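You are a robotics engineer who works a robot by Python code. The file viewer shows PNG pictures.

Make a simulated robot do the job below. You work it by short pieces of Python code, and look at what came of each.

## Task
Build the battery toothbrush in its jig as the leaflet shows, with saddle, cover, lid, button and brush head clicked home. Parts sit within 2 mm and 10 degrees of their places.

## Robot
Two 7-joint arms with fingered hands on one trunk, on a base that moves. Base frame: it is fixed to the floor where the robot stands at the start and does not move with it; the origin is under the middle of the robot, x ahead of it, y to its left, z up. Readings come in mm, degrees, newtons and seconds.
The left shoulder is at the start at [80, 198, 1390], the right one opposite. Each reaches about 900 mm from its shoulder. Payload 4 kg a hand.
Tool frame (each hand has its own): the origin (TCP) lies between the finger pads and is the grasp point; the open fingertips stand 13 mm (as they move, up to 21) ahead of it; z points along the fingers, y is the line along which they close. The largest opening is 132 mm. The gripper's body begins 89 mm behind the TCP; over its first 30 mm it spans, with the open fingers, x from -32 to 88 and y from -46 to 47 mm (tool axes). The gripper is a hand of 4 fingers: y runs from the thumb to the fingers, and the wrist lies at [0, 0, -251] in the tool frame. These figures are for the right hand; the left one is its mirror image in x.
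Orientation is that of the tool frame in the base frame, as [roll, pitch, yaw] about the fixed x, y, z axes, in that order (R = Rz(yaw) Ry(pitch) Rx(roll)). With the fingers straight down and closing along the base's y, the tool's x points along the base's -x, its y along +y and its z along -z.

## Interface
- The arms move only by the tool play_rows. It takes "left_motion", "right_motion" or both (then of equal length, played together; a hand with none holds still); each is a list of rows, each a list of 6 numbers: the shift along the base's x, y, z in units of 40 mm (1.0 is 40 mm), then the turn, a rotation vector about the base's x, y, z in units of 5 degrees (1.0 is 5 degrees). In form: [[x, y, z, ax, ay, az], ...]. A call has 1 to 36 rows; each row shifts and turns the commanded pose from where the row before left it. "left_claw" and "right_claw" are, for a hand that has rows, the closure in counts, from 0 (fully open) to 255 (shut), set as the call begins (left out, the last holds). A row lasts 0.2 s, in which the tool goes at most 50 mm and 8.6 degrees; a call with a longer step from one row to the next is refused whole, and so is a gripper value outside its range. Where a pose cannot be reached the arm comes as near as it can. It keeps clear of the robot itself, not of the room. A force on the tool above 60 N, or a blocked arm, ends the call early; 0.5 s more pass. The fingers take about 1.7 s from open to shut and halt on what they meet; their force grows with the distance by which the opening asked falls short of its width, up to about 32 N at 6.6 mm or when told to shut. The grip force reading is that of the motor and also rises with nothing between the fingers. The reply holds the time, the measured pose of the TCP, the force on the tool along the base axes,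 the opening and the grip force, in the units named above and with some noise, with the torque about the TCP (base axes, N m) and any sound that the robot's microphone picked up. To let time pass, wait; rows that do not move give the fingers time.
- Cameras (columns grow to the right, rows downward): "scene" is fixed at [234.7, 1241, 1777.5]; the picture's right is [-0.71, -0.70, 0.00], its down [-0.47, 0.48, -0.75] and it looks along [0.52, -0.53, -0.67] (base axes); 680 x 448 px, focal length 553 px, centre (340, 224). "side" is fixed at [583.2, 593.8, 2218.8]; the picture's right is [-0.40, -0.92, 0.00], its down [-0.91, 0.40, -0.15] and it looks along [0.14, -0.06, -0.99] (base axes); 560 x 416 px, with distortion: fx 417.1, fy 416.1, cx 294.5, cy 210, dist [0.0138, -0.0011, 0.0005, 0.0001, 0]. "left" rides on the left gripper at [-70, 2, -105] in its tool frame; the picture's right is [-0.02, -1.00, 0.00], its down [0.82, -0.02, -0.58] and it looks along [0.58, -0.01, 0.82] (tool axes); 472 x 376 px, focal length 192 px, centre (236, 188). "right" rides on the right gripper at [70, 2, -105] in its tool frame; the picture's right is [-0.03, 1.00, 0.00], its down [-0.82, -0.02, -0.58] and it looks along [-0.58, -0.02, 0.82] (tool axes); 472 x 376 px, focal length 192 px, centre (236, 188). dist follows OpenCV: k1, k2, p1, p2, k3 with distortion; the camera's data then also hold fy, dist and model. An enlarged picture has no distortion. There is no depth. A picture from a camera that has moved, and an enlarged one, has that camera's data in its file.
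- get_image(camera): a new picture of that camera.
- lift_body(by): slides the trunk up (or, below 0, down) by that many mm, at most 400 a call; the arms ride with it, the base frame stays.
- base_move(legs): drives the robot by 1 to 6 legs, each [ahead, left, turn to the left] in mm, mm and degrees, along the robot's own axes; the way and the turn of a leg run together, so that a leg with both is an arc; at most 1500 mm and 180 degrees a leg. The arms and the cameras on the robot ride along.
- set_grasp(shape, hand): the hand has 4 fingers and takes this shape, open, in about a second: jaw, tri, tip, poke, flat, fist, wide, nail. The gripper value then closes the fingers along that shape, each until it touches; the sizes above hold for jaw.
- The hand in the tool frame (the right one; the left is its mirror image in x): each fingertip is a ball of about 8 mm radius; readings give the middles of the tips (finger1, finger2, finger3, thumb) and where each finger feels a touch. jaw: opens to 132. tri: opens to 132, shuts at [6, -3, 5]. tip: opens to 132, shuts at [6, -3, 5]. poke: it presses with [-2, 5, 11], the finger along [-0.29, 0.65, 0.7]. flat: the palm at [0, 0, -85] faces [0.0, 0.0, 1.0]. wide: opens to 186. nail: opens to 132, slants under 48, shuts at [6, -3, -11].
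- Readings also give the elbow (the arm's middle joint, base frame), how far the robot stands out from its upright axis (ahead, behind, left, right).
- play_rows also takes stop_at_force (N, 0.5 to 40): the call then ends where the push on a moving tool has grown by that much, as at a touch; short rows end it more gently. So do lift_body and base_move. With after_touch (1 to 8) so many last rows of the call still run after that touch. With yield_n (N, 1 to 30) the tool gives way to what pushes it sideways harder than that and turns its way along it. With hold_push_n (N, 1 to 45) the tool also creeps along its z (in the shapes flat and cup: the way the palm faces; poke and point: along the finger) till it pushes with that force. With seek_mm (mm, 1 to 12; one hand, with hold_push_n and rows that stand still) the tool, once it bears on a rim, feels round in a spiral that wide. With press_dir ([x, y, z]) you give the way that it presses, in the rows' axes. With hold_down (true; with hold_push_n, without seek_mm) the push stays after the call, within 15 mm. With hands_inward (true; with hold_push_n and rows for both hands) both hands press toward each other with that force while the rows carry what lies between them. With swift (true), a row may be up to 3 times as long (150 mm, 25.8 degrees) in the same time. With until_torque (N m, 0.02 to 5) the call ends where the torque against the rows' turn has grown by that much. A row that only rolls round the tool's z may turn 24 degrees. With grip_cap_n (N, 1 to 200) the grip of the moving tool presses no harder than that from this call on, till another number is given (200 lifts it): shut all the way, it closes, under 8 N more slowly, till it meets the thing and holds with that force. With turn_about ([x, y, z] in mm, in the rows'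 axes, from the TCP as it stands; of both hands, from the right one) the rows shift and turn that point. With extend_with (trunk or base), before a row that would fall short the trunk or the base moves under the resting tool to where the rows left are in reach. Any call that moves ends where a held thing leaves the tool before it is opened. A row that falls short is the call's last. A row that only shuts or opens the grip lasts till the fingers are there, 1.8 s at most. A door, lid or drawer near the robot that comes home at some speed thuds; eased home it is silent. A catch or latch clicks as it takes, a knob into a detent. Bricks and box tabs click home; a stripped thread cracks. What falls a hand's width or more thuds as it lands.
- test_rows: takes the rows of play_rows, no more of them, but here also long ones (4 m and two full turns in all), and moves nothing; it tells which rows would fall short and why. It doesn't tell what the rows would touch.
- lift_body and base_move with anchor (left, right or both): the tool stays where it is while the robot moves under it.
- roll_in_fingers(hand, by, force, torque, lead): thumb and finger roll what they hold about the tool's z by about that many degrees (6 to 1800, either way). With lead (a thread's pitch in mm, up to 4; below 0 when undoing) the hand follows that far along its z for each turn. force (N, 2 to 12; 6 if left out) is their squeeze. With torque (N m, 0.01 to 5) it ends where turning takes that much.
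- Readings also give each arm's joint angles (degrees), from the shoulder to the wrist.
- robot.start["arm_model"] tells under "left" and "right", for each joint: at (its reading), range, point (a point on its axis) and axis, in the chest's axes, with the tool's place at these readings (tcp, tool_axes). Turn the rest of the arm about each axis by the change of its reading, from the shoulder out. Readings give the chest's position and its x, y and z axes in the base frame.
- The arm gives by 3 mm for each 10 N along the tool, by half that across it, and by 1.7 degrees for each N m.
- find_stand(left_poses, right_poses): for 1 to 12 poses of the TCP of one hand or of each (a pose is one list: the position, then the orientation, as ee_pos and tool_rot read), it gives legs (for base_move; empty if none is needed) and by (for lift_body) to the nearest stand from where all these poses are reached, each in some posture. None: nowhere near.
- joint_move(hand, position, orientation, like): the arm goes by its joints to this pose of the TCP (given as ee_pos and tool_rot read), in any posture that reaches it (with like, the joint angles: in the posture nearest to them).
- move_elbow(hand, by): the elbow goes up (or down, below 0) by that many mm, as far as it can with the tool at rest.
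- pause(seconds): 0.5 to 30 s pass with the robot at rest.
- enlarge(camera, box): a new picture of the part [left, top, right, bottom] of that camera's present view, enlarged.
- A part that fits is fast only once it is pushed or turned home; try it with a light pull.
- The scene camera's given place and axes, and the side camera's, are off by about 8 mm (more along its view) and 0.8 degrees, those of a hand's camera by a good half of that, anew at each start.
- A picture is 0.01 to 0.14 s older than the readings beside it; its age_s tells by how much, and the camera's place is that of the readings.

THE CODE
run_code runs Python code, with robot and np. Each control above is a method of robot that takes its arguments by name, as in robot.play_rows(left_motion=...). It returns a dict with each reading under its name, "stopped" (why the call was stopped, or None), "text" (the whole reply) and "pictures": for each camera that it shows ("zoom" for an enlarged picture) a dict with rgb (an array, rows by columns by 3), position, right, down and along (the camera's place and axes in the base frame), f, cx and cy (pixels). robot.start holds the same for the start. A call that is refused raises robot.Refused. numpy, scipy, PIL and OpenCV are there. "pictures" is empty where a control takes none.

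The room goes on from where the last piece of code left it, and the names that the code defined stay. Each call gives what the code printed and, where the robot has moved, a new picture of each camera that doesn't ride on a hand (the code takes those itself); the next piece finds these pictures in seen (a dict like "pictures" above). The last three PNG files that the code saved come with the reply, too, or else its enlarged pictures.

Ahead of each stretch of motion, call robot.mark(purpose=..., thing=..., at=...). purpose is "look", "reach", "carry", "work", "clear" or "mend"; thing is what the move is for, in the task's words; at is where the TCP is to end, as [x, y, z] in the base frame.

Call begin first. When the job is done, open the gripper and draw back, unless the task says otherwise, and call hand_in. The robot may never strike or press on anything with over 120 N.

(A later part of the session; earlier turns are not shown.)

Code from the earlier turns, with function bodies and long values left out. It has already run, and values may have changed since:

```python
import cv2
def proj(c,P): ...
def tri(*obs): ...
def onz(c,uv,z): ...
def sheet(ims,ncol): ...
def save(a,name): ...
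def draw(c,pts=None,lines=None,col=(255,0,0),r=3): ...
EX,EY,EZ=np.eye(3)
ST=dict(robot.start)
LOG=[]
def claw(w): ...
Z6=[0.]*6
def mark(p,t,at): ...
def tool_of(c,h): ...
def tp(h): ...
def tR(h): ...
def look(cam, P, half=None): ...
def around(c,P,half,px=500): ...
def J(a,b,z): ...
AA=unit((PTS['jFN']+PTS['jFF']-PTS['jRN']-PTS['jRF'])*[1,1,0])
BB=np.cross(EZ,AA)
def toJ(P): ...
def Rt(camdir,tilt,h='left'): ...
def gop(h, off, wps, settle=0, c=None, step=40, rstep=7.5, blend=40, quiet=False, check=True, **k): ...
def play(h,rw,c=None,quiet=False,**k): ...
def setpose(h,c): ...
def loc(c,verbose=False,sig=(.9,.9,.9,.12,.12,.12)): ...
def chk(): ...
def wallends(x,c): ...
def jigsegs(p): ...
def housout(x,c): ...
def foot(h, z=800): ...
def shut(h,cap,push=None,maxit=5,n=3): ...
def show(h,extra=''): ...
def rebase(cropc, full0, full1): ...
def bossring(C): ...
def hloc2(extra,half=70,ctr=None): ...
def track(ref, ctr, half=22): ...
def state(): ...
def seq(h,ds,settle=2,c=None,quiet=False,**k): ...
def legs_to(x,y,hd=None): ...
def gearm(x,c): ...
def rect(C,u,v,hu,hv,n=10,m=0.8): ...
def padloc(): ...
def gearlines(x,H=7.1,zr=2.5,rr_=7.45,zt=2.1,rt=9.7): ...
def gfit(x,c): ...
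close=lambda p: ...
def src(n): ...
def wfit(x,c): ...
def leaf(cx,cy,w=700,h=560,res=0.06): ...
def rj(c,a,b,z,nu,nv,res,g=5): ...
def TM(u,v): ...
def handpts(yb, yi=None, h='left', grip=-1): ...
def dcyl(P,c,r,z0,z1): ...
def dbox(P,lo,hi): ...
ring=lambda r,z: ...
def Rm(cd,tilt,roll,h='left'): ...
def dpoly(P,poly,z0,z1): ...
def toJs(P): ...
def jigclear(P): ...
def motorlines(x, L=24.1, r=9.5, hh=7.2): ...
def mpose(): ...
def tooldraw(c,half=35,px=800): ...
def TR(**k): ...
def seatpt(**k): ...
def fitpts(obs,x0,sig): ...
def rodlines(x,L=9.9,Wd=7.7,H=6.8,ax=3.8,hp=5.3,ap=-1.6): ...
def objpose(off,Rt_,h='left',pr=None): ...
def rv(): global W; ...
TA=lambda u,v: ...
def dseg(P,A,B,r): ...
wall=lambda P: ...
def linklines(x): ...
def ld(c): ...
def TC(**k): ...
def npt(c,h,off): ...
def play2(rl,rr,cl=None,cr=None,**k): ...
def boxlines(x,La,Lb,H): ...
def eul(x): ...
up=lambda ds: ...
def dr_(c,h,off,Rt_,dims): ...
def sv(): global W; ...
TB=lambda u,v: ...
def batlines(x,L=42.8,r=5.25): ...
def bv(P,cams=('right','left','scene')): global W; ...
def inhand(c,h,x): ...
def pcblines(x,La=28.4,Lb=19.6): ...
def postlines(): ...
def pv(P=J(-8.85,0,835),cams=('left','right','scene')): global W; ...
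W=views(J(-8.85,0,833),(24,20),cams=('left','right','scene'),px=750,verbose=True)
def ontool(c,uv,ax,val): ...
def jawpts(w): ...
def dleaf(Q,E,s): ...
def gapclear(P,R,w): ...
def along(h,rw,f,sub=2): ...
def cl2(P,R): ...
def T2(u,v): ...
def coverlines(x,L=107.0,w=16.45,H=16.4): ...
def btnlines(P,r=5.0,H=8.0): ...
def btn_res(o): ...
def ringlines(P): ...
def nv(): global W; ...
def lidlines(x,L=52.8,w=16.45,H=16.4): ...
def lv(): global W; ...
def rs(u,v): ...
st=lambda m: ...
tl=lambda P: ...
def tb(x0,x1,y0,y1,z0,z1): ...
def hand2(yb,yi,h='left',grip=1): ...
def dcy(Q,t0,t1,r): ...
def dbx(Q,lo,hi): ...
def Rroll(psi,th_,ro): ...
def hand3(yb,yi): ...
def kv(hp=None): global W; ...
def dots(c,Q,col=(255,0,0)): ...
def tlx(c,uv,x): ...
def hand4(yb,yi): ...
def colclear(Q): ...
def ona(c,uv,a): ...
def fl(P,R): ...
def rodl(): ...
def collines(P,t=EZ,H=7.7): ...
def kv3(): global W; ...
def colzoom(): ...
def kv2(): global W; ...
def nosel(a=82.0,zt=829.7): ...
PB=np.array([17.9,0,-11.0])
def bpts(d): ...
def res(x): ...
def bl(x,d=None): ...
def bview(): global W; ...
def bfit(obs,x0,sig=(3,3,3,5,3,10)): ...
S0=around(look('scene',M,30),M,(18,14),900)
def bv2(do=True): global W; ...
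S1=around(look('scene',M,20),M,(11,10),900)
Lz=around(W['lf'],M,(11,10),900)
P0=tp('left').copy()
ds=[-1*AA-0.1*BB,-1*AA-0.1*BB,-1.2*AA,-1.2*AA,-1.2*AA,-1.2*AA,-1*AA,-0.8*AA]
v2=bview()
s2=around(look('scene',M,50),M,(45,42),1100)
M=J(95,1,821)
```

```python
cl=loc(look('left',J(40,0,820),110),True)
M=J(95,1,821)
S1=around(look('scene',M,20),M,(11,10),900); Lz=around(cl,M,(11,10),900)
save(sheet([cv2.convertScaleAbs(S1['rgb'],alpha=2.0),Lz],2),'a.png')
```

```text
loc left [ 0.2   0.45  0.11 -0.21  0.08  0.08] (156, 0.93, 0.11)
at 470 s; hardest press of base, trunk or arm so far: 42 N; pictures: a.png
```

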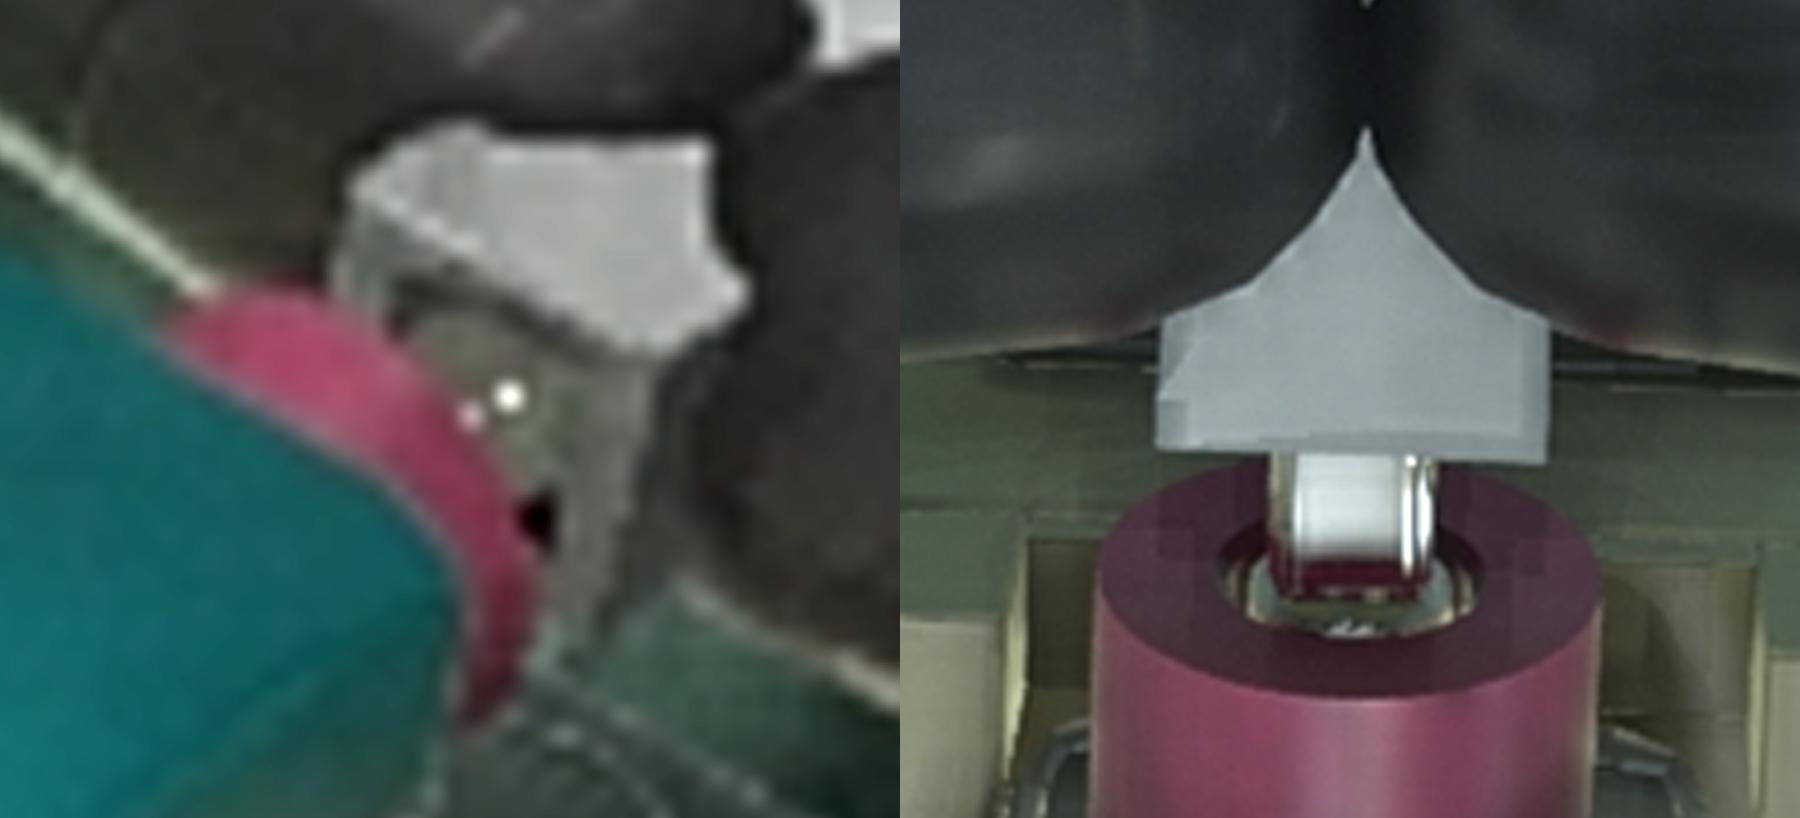

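```python
for n,a_,b_ in (('mtf',(S1,(350,180)),(255,449)),('mtn',(S1,(662,358)),(646,464))):
    P,e=tri(a_,(Lz,b_)); print(n,toJ(P),e)
M=J(85,0,825)
S2=around(look('scene',M,30),J(96,0.7,820),(18,14),900)
save(sheet([S0,cv2.convertScaleAbs(S2['rgb'],alpha=1.8),draw(S0,None,nosel(81.5)),draw(dict(S2,rgb=cv2.convertScaleAbs(S2['rgb'],alpha=1.8)),None,nosel(81.5))],2),'a.png')
```

```text
mtf [ 95.72   5.56 825.05] [0.07, 0.07]
mtn [ 95.79  -3.75 825.11] [0.02, 0.02]
at 470 s; hardest press of base, trunk or arm so far: 42 N; pictures: a.png
```

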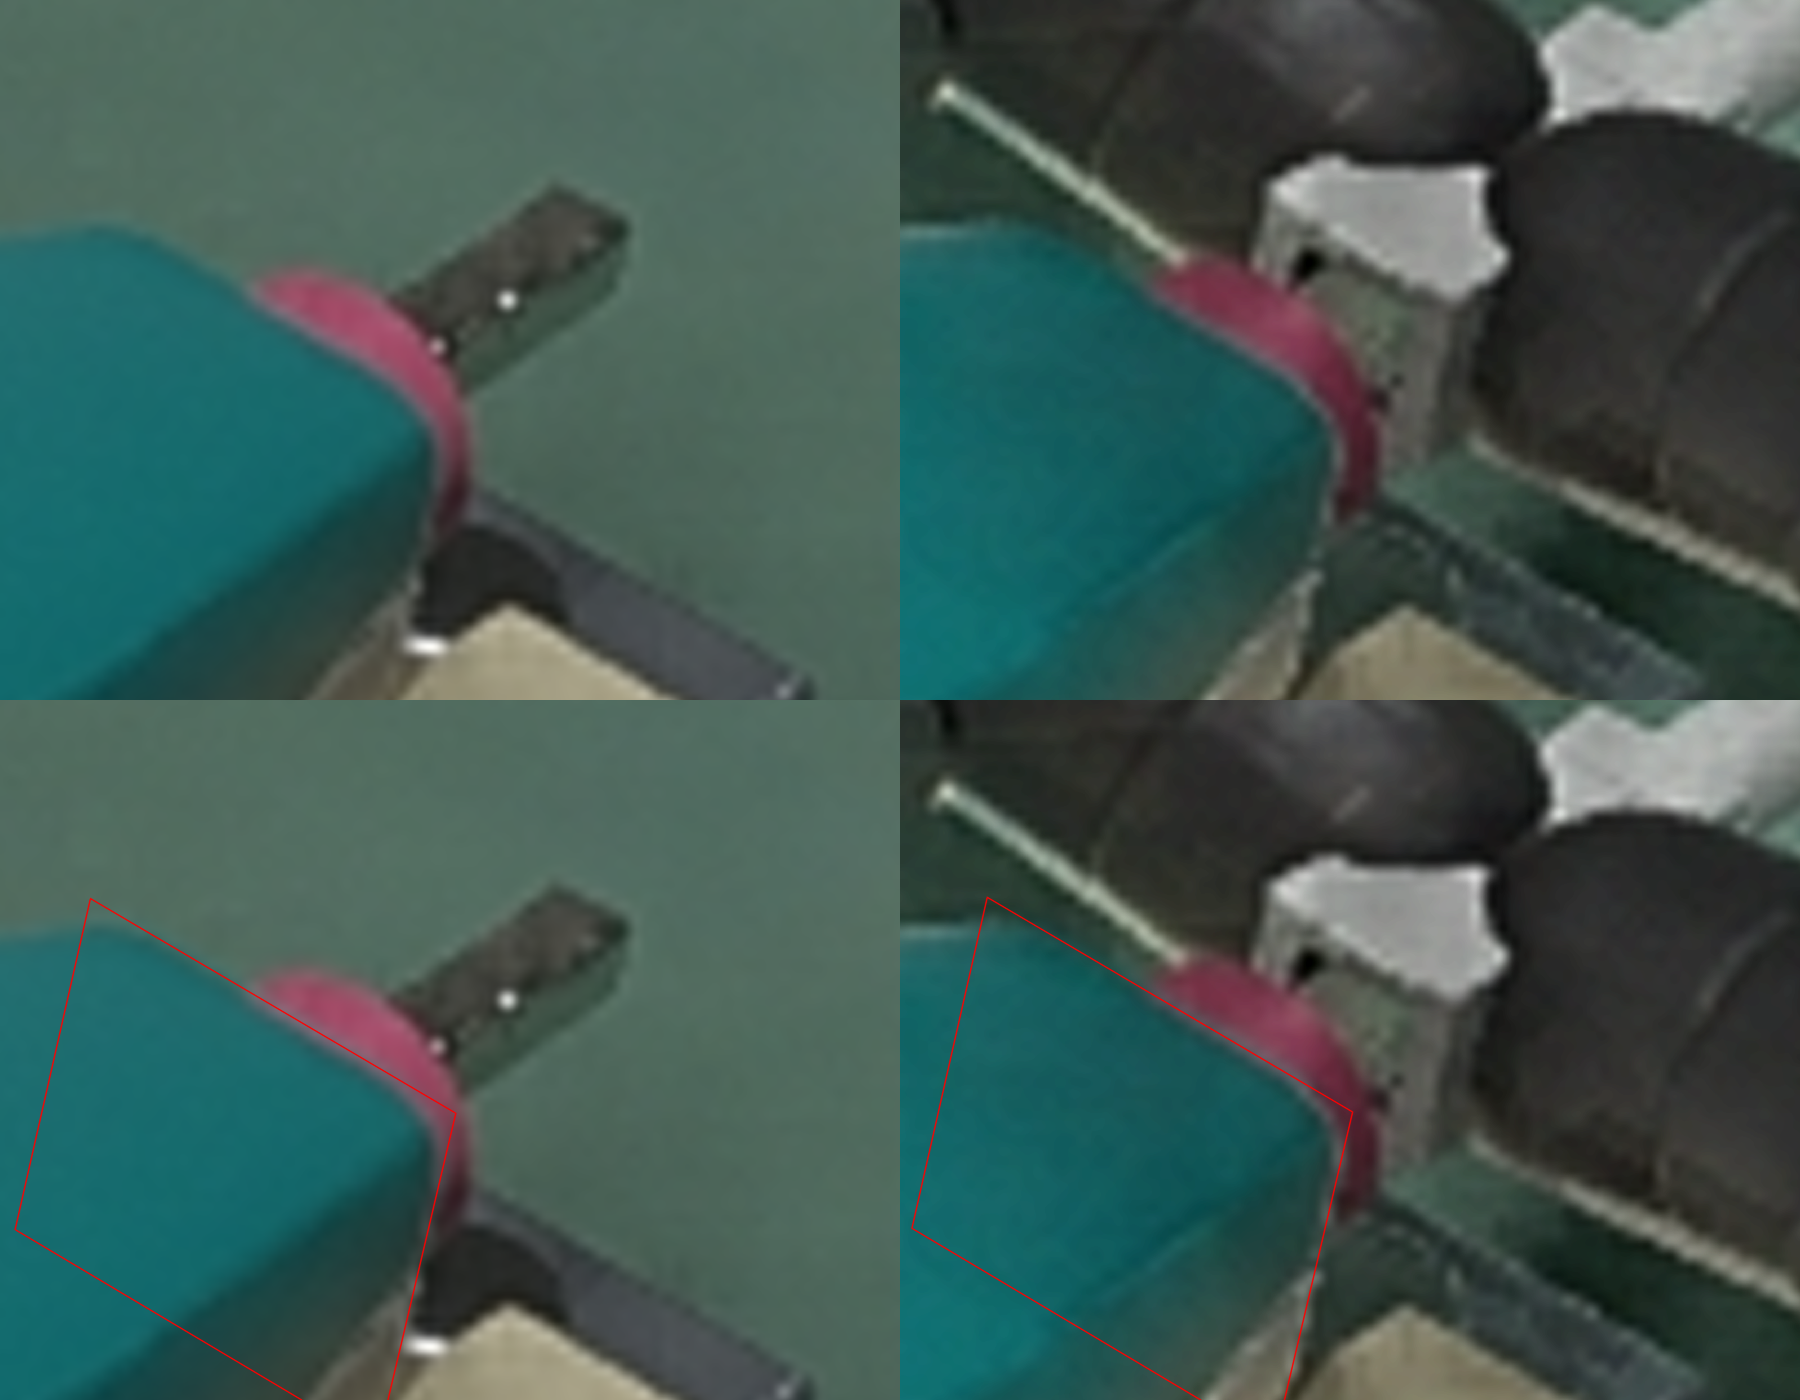

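```python
P0=tp('left').copy()
ds=[-0.6*EZ,-0.8*AA-0.2*EZ,-0.9*AA,-0.9*AA,-0.8*AA,-0.6*AA]
r=seq('left',ds,settle=3,stop_at_force=6)
print(toJ(tp('left'))-toJ(P0), ST.get('heard'), ST['left_fingertips'])
def bv3():
    global W
    cl=loc(look('left',J(40,0,820),110),True)
    M=J(92,1,821)
    W={'lf':cl,'s':around(look('scene',M,20),M,(13,12),900),'l':around(cl,M,(13,12),900)}
    save(sheet([cv2.convertScaleAbs(W['s']['rgb'],alpha=2.0),W['l']],2),'a.png')
bv3()
```

```text
l t 472.0 P [786.69  52.91 817.3 ] rpy [178.55  22.11  85.58] F [-0.7, -3.6, -0.3] T [0.03, 0.01, -0.02] w 0.0 g 14.2 stop: stopped in row 9 (left hand): the force on the tool changed by as much as was asked; the commanded pose now lies on the row's line, as far along as the tool got 
   > left_mean force: [-0.84, -7.09, -0.12]
   > left_touch: [-, [18.3, 3.3, -12.2], [17.9, -3.5, -11.4], -]
[-2.27  0.85 -0.08] None [[-18.1, 3.8, -12.7], [17.5, 7.0, -12.4], [18.1, -7.1, -11.7], [-17.7, -5.5, -13.1]]
loc left [ 0.83  1.48 -0.18 -0.22  0.06  0.04] (158, 0.94, 0.09)
at 472 s; hardest press of base, trunk or arm so far: 42 N; pictures: scene, side, a.png
```

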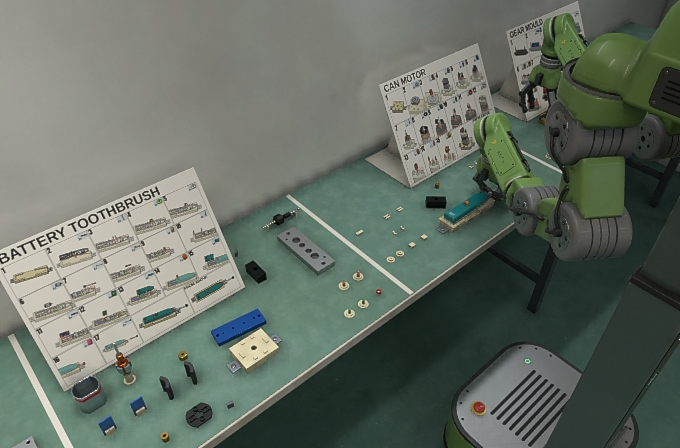

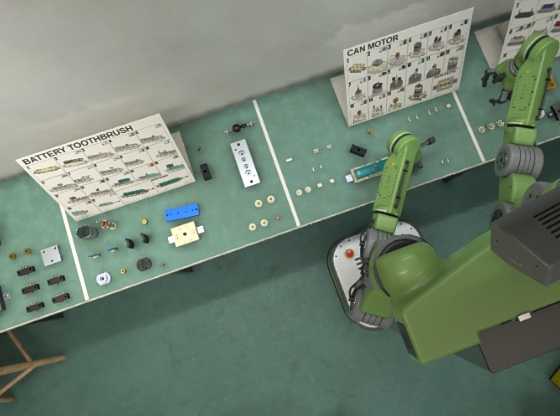

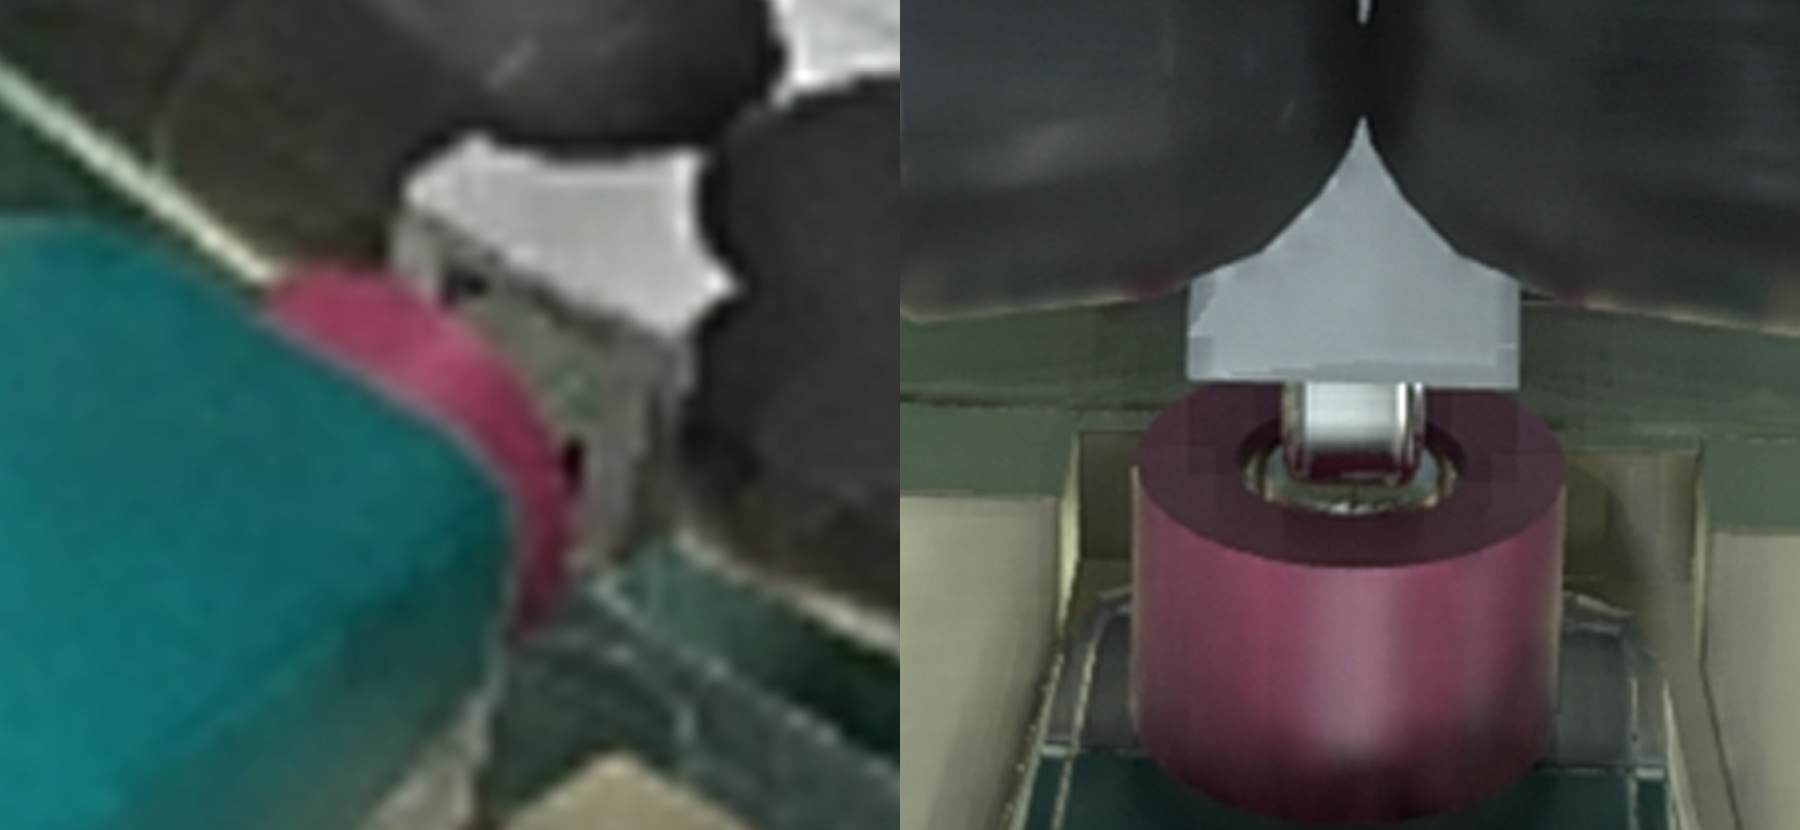

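```python
for n,a_,b_ in (('mtf',(W['s'],(403,184)),(287,379)),('mtn',(W['s'],(682,338)),(619,390))):
    P,e=tri(a_,(W['l'],b_)); print(n,toJ(P),e)
print('shoulder top',toJ(onz(W['l'],(450,505),822.2)),'collar top',toJ(onz(W['l'],(450,567),826.0)))
for l in LOG[-60:]:
    if l.get('left_grip_force',0)>9: print(l.get('time'),l.get('left_grip_force'),l.get('left_width'),l.get('left_fingertips')[1:3],l.get('left_touch'))
```

```text
mtf [ 94.9    5.61 825.17] [0.11, 0.11]
mtn [ 95.13  -3.88 825.24] [0.15, 0.15]
shoulder top [ 89.76   0.92 822.2 ] collar top [ 89.86   0.77 826.  ]
396.5 11.7 29.6 [[18.1, 22.4, -11.2], [17.9, -22.2, -10.5]] [[-17.3, 16.3, -12.5], [19.5, 15.8, -11.9], [18.6, -16.5, -11.6], [-17.9, -17.3, -12.8]]
397.5 12.1 29.2 [[18.1, 22.4, -11.2], [17.9, -22.2, -10.5]] [[-18.2, 17.0, -12.5], [18.7, 15.5, -12.3], [18.3, -17.2, -10.6], [-17.3, -17.8, -11.9]]
400.4 11.7 29.1 [[18.4, 21.2, -11.4], [17.9, -22.2, -10.5]] [[-17.1, 16.2, -12.0], [18.5, 16.5, -12.8], [18.3, -16.6, -12.5], [-18.6, -17.9, -10.8]]
402.0 11.7 29.1 [[18.4, 21.2, -11.4], [17.9, -22.2, -10.5]] [[-17.7, 15.2, -12.0], [18.9, 16.4, -11.2], [17.9, -18.0, -11.7], [-19.7, -17.4, -10.9]]
403.9 11.7 28.7 [[18.4, 21.2, -11.4], [18.5, -22.7, -12.2]] [[-17.6, 16.0, -11.4], [19.5, 15.3, -11.9], [17.6, -17.0, -12.5], [-18.9, -16.8, -10.9]]
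405.8 22.0 29.8 [[17.7, 21.8, -12.1], [18.5, -22.7, -12.2]] [[-16.0, 15.7, -9.1], [21.4, 17.3, -8.8], [15.8, -16.3, -8.9], [-15.0, -18.0, -9.3]]
406.3 22.0 29.7 [[17.7, 21.8, -12.1], [18.5, -22.7, -12.2]] [[-16.8, 16.0, -9.7], [20.3, 17.0, -8.7], [16.6, -17.1, -8.7], [-15.6, -17.4, -9.4]]
462.3 13.9 0.6 [[17.9, 8.5, -10.9], [18.5, -9.8, -10.1]] [None, [18.2, 4.6, -11.0], [19.7, -4.0, -10.6], None]
463.4 14.2 0.3 [[17.9, 8.5, -10.9], [18.5, -9.8, -10.1]] [None, [17.3, 4.0, -11.3], [19.0, -4.0, -11.6], None]
465.5 14.6 0.3 [[17.9, 8.5, -10.9], [18.5, -9.8, -10.1]] [None, [17.2, 4.0, -11.6], [18.7, -4.2, -11.7], None]
467.4 14.0 0.3 [[17.9, 8.5, -10.9], [18.5, -9.8, -10.1]] [None, [17.8, 4.3, -11.6], [19.5, -3.5, -11.5], None]
469.4 13.8 0.0 [[17.5, 7.0, -12.4], [18.1, -7.1, -11.7]] [None, [17.5, 3.9, -11.5], [18.0, -4.1, -12.3], None]
472.0 14.2 0.0 [[17.5, 7.0, -12.4], [18.1, -7.1, -11.7]] [None, [18.3, 3.3, -12.2], [17.9, -3.5, -11.4], None]
at 472 s; hardest press of base, trunk or arm so far: 42 N; pictures: none, as the robot has not moved
```

```python
r=play('left',[Z6]*4,c=255,grip_cap_n=6)
print(ST['left_fingertips'])
bv3()
```

```text
l t 473.3 P [786.67  53.15 817.3 ] rpy [178.55  22.06  85.57] F [-0.5, -3.5, 0.4] T [-0.03, 0.04, 0.04] w 0.0 g 6.1 stop: None 
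   > left_mean force: [-0.66, -2.68, -0.02]
   > left_touch: [-, [19.4, 3.2, -11.8], [17.5, -4.3, -11.3], -]
[[-18.2, 3.0, -12.3], [18.2, 6.2, -10.9], [18.6, -7.2, -10.6], [-18.3, -7.2, -11.7]]
loc left [ 0.6   1.87  0.29 -0.51 -0.05  0.04] (166, 1.0, 0.17)
at 474 s; hardest press of base, trunk or arm so far: 42 N; pictures: scene, side, a.png
```

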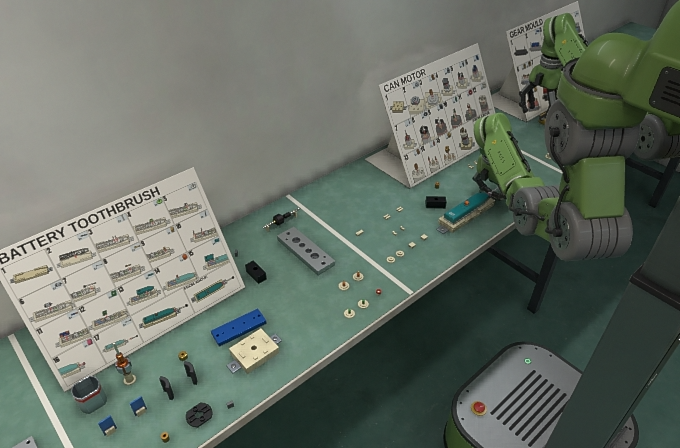

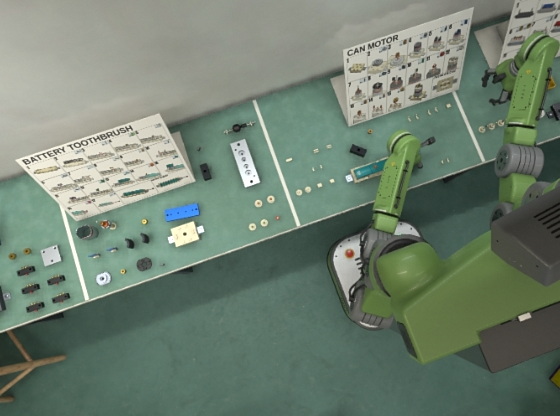

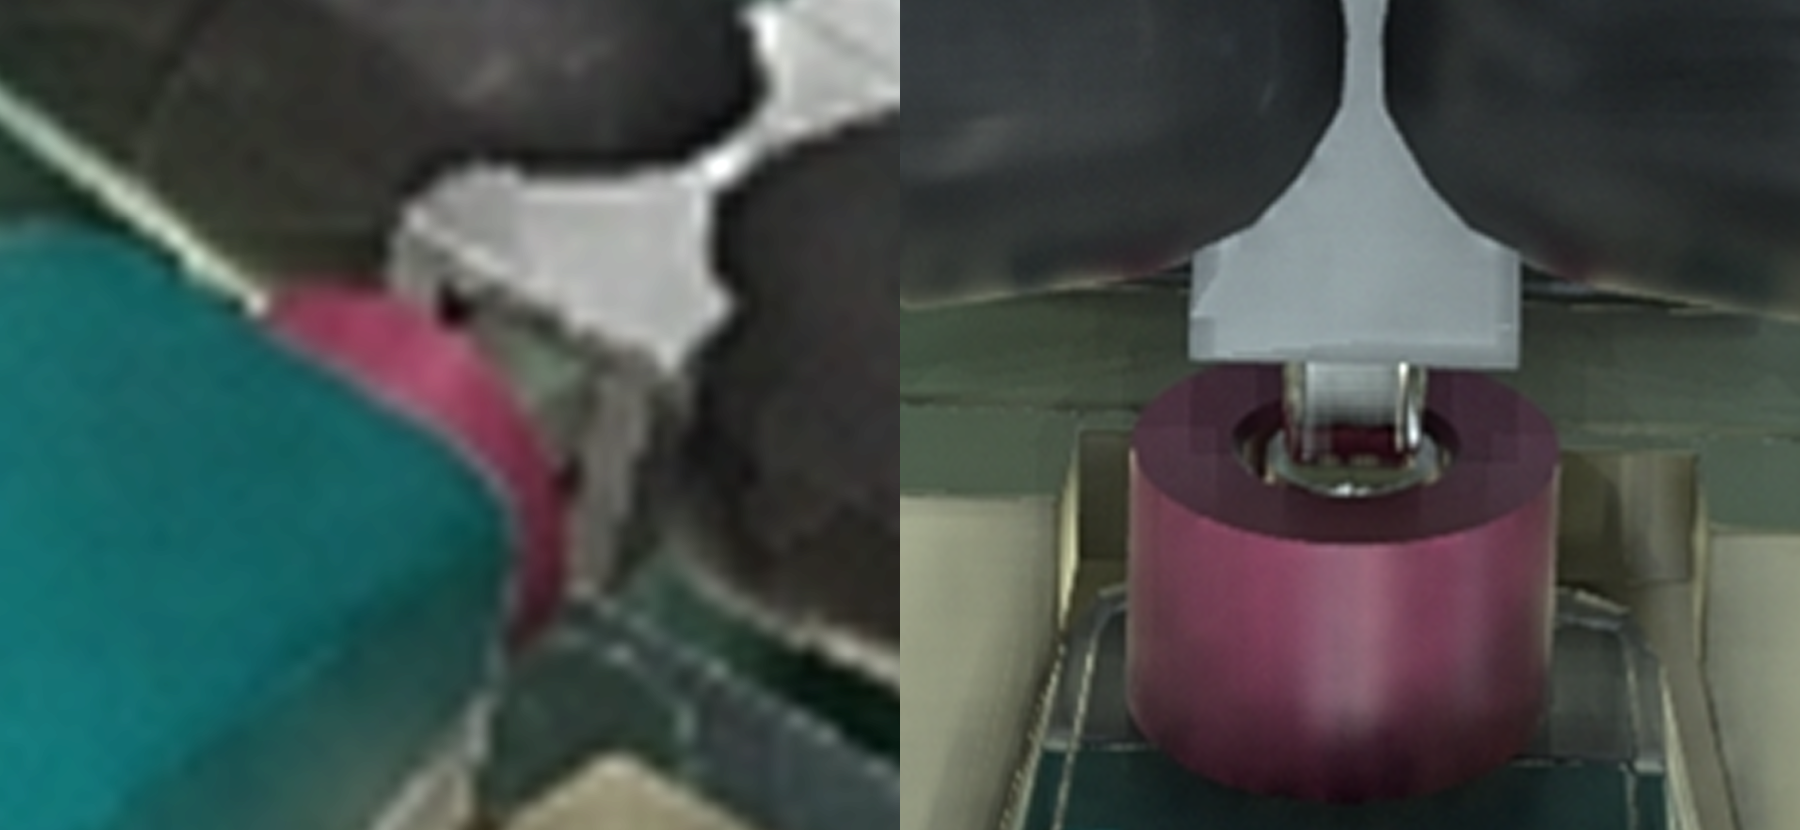

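```python
mark('mend','brush head',J(95+41.7,0.8,819.5-11))
seq('left',[0.4*AA,0*AA],settle=2,c=claw(23))
print(ST['left_fingertips'])
cl=loc(look('left',J(40,0,820),110),True)
v2=bview(); M=J(125,1,818); s2=around(look('scene',M,50),M,(42,42),1100)
save(np.hstack([v2['rgb'][:1300],np.vstack([cv2.convertScaleAbs(s2['rgb'],alpha=1.8),np.zeros((1300-s2['rgb'].shape[0],s2['rgb'].shape[1],3),np.uint8)])]),'a.png')
```

```text
l t 475.4 P [786.53  52.9  817.43] rpy [178.54  21.98  85.38] F [0.6, 0.1, 1.2] T [-0.01, -0.03, -0.04] w 22.4 g 0.1 stop: None 
   > left_mean force: [0.01, -0.03, -0.15]
[[-18.0, 19.6, -10.7], [18.1, 20.2, -10.8], [17.9, -19.6, -10.9], [-18.0, -20.3, -11.2]]
loc left [ 0.27  1.08  0.6  -0.56 -0.07 -0.1 ] (174, 0.98, 0.17)
at 475 s; hardest press of base, trunk or arm so far: 42 N; pictures: scene, side, a.png
```

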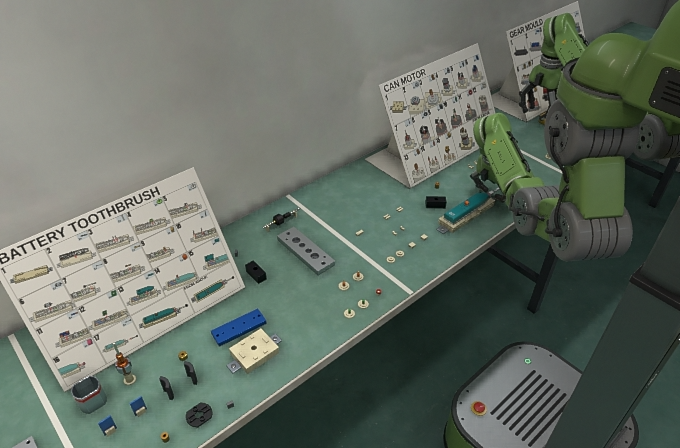

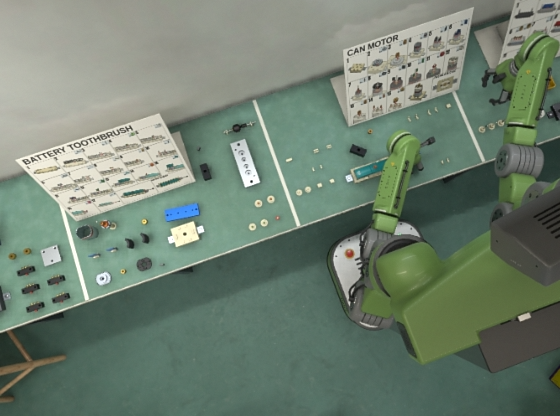

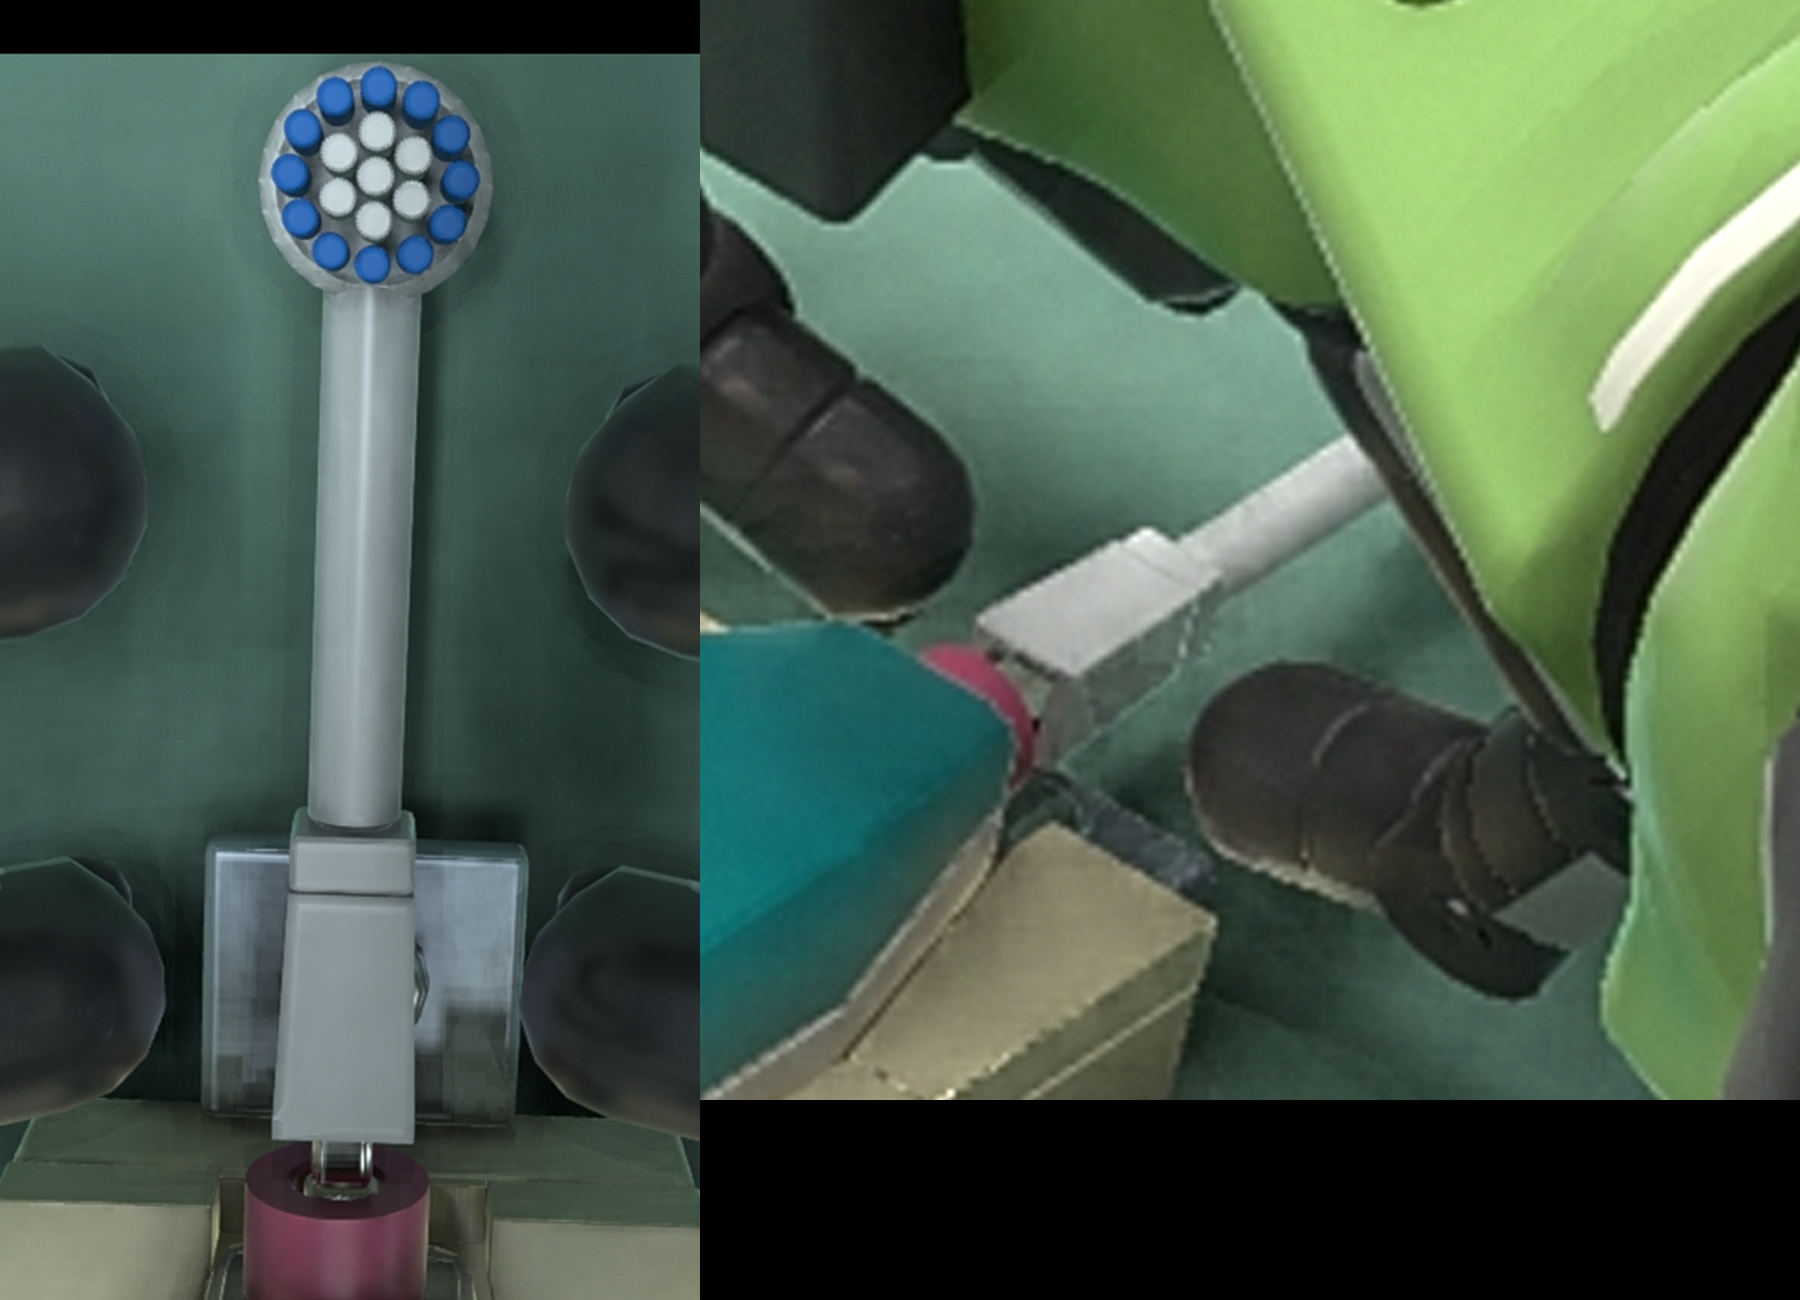

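```python
ob={'mtf':(272,1139),'mtn':(414,1144),'ttf':(289,893),'ttn':(414,897),'btf':(291,839),'btn':(415,843),'c':(374,175),'bF':(378,85),'bB':(372,265),'bL':(289,172),'bR':(461,178)}
x0=np.r_[J(95,0.8,820),265,-4,0]
xd,e=bfit([(v2,ob)],x0,(3,3,3,5,5,10)); print(toJ(xd[:3]),xd[3:],e.T)
oD,RtD=inhand(W['c'],'left',xd); print(oD)
xl=objpose(oD,RtD,pr=(cl['tp'],cl['tR'])); print('via loc',toJ(xl[:3]),xl[3:])
xs,e=bfit([(s2,{'mtf':(275,612),'mtn':(376,676),'btf':(443,528),'btn':(522,575)})],xl,(0.5,0.3,2,0.5,5,2)); print('scene',toJ(xs[:3]),xs[3:],e.T)
print(toJ(tp('left')),toJ(cl['tp']),toJ(tool_of(W['c'],'left')[0]))
```

```text
[ 95.87   1.85 820.63] [265.18  -1.48   0.82] [[ 0.08 -0.08 -0.02 -0.   -0.05  0.08  0.04 -0.01 -0.01 -0.06  0.03]
 [ 0.04  0.01  0.05  0.07 -0.12 -0.1   0.03 -0.02 -0.02  0.01  0.05]]
[ 26.27  -0.22 -13.91]
via loc [ 95.79   0.64 820.4 ] [-94.72  -2.03   0.7 ]
scene [ 95.64   1.17 819.21] [-94.31  -2.54   1.91] [[ 0.17 -0.21 -0.16  0.24]
 [ 0.19 -0.2  -0.16  0.17]]
[125.41   1.86 817.43] [125.32   1.38 817.06] [125.42   2.55 817.58]
at 475 s; hardest press of base, trunk or arm so far: 42 N; pictures: none, as the robot has not moved
```

```python
setpose('left',cl)
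R2=Rt(265.3,2)
r=gop('left',PB,[(J(119.7,0.75,818.6),R2)],settle=2,step=6,rstep=6)
print(ST['left_fingertips'])
def bv4():
    global W
    cl=loc(look('left',J(40,0,820),110),True)
    c=look('left',tp('left')+tR('left')@(PB+[-10,0,0]),45); p_,R_=tool_of(c,'left')
    M=J(122,1,819)
    W={'lf':cl,'c':c,'v':around(c,p_+R_@(PB+[-10,0,0]),(22,36),700),'s':around(look('scene',M,45),M,(42,22),1100),'d':around(look('side',M,45),M,(42,21.7),1100)}
    rt=np.vstack([cv2.convertScaleAbs(W['s']['rgb'],alpha=1.6),W['d']['rgb']]); lf=W['v']['rgb']; H=max(rt.shape[0],lf.shape[0])
    pad=lambda a:np.vstack([a,np.zeros((H-a.shape[0],a.shape[1],3),np.uint8)])
    save(np.hstack([pad(lf),pad(rt)]),'a.png')
bv4()
```

```text
l t 477.1 P [784.69  41.62 807.14] rpy [-179.92   -1.28   85.3 ] F [0.0, 1.1, 0.3] T [-0.04, 0.02, -0.02] w 22.4 g 0.1 stop: None pt [786.15  59.21 818.53]
   > left_mean force: [0.27, -0.07, 0.07]
[[-18.0, 19.6, -10.7], [18.1, 20.2, -10.8], [17.9, -19.6, -10.9], [-18.0, -20.3, -11.2]]
loc left [ 0.08  1.38 -0.09 -0.19  0.05 -0.07] (251, 0.99, 0.14)
at 477 s; hardest press of base, trunk or arm so far: 42 N; pictures: scene, side, a.png
```

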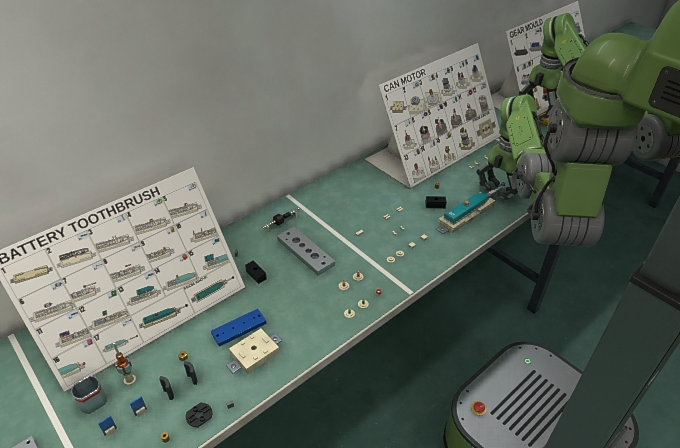

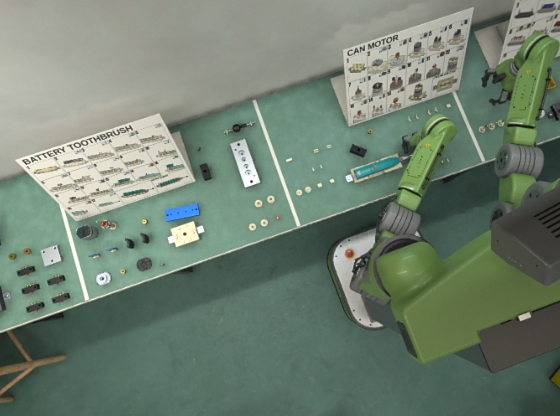

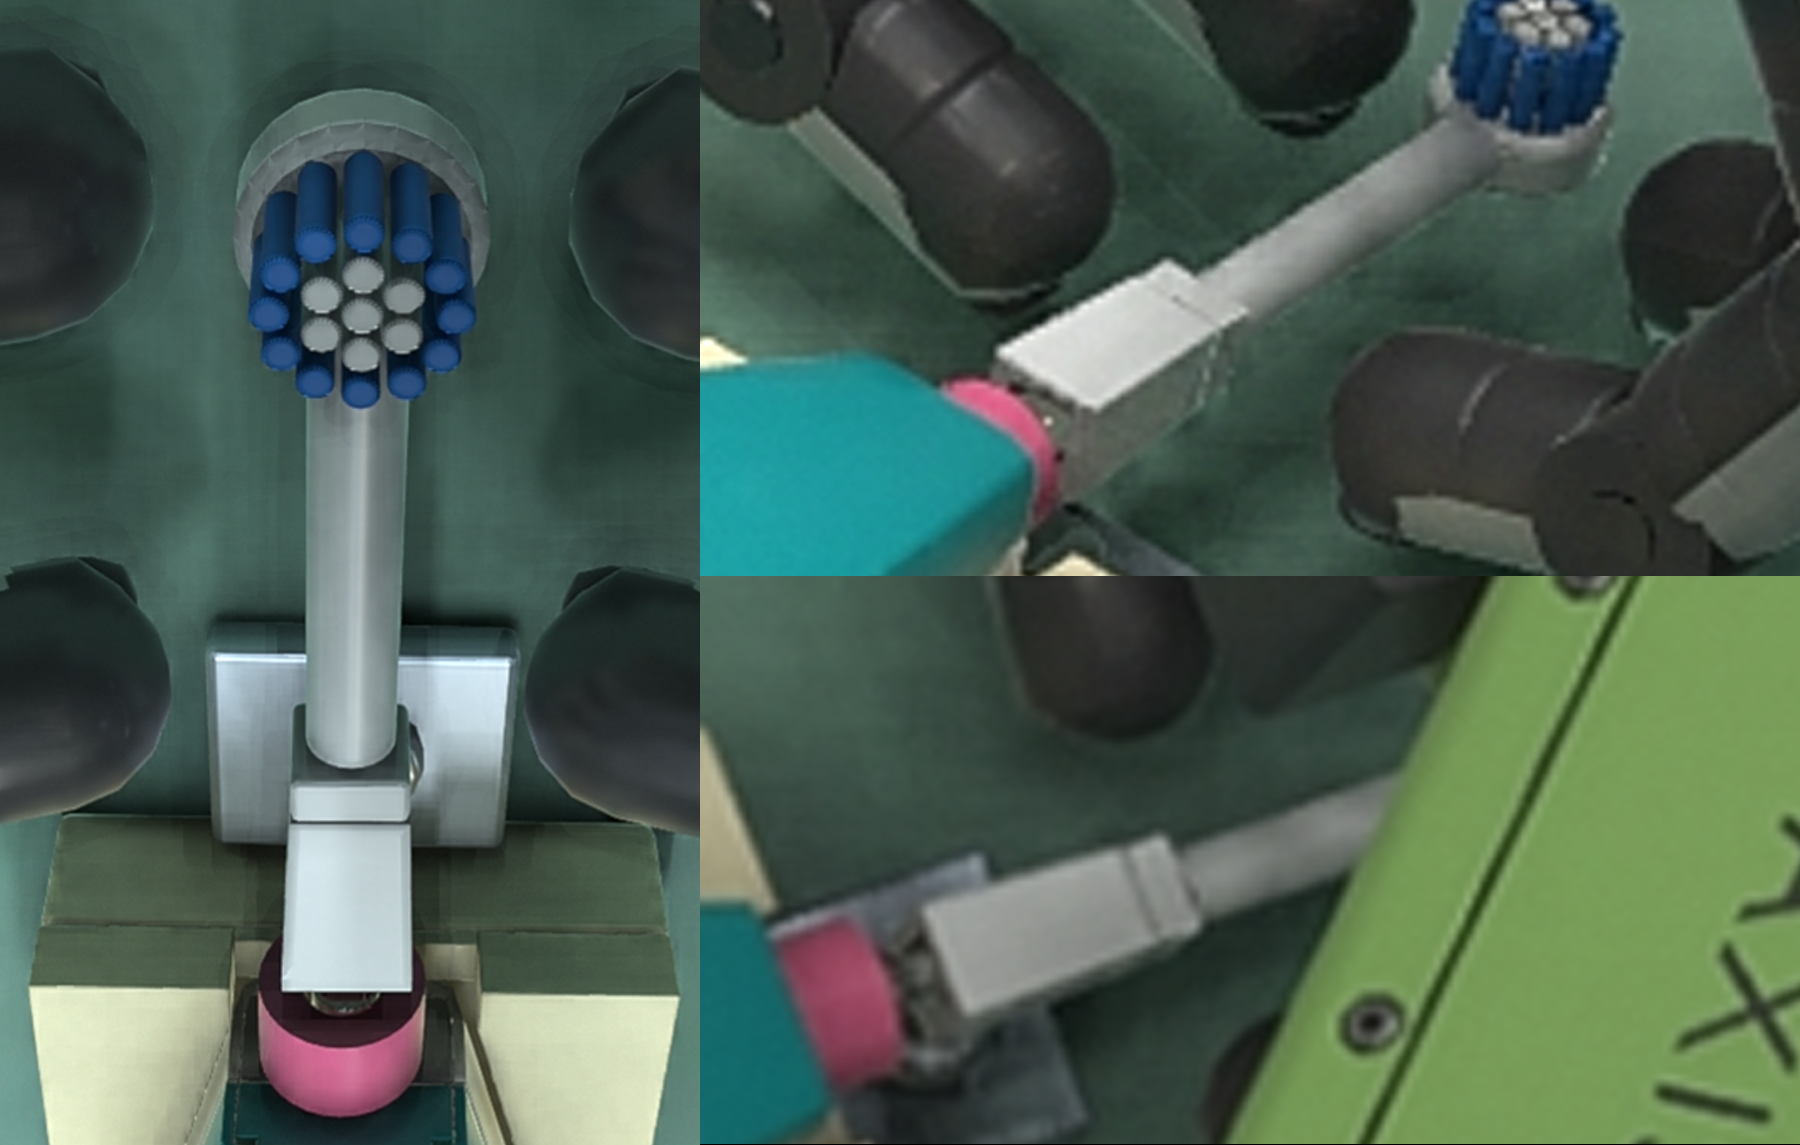

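```python
def aslocal(v,cl):
    d=dict(v)
    for k in ('position','right','down','along'): pass
    p_,R_=tool_of(W['c'],'left'); Rx=cl['tR']@R_.T
    d['position']=cl['tp']+Rx@(np.array(v['position'])-p_)
    for k in ('right','down','along'): d[k]=Rx@np.array(v[k])
    return d
vl=aslocal(W['v'],W['lf'])
obs=[(vl,{'mtf':(282,991),'mtn':(412,993),'ttf':(289,822),'ttn':(410,824),'btf':(291,782),'btn':(410,785),'c':(362,314),'bF':(364,234),'bB':(359,391),'bL':(267,313),'bR':(456,316)}),
(W['s'],{'mtf':(295,355),'mtn':(393,412),'btf':(468,257),'btn':(549,311),'c':(842,19)}),
(W['d'],{'mtf':(221,331),'mtn':(269,443),'btf':(462,257),'btn':(501,354)})]
xe,e=bfit(obs,np.r_[J(95.5,0.8,819.5),265,-2,0],(3,3,3,5,5,10)); print(toJ(xe[:3]),xe[3:]); print(e.T)
cl=W['lf']
for off in (PB,PB*[-1,1,1]): P=cl['tp']+cl['tR']@off; print(toJ(P),eul(xe).T@(P-xe[:3]),proj(vl,P))
```

```text
[ 95.24   0.68 819.45] [265.34  -2.48   0.84]
[[ 0.13 -0.17  0.12 -0.09 -0.03  0.03 -0.07 -0.09  0.01  0.03 -0.13  0.42  0.26 -0.21  0.04 -0.12  0.22 -0.15  0.21  0.14]
 [-0.07 -0.19 -0.04 -0.13 -0.04 -0.19  0.27  0.16  0.31  0.25  0.23 -0.34 -0.3   0.46  0.13  0.62 -0.07 -0.32  0.01 -0.14]]
[120.23   0.95 818.91] [24.99  0.2   0.54] [348.62 690.22]
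[156.02   1.08 817.99] [60.79  0.23  1.17] [356.29 210.9 ]
at 477 s; hardest press of base, trunk or arm so far: 42 N; pictures: none, as the robot has not moved
```

```python
seq('left',[-0.7*EZ-0.5*AA-0.1*BB],settle=6,c=255,grip_cap_n=7.5)
print(ST['left_fingertips'])
bv4()
```

```text
l t 479.1 P [784.6   41.95 806.35] rpy [-179.98   -1.13   85.31] F [0.2, -1.5, -0.6] T [-0.01, -0.02, -0.02] w 7.7 g 6.1 stop: None 
   > left_mean force: [-0.17, -0.62, 0.45]
   > left_touch: [[-18.7, 5.7, -11.9], [19.8, 2.8, -11.8], [19.8, -4.1, -12.3], [-16.6, -8.5, -11.5]]
[[-18.0, 11.7, -11.3], [18.0, 8.9, -10.8], [18.0, -9.7, -11.4], [-17.7, -14.6, -12.1]]
loc left [ 0.    2.17  0.2  -0.21 -0.05 -0.05] (243, 0.98, 0.15)
at 479 s; hardest press of base, trunk or arm so far: 42 N; pictures: scene, side, a.png
```

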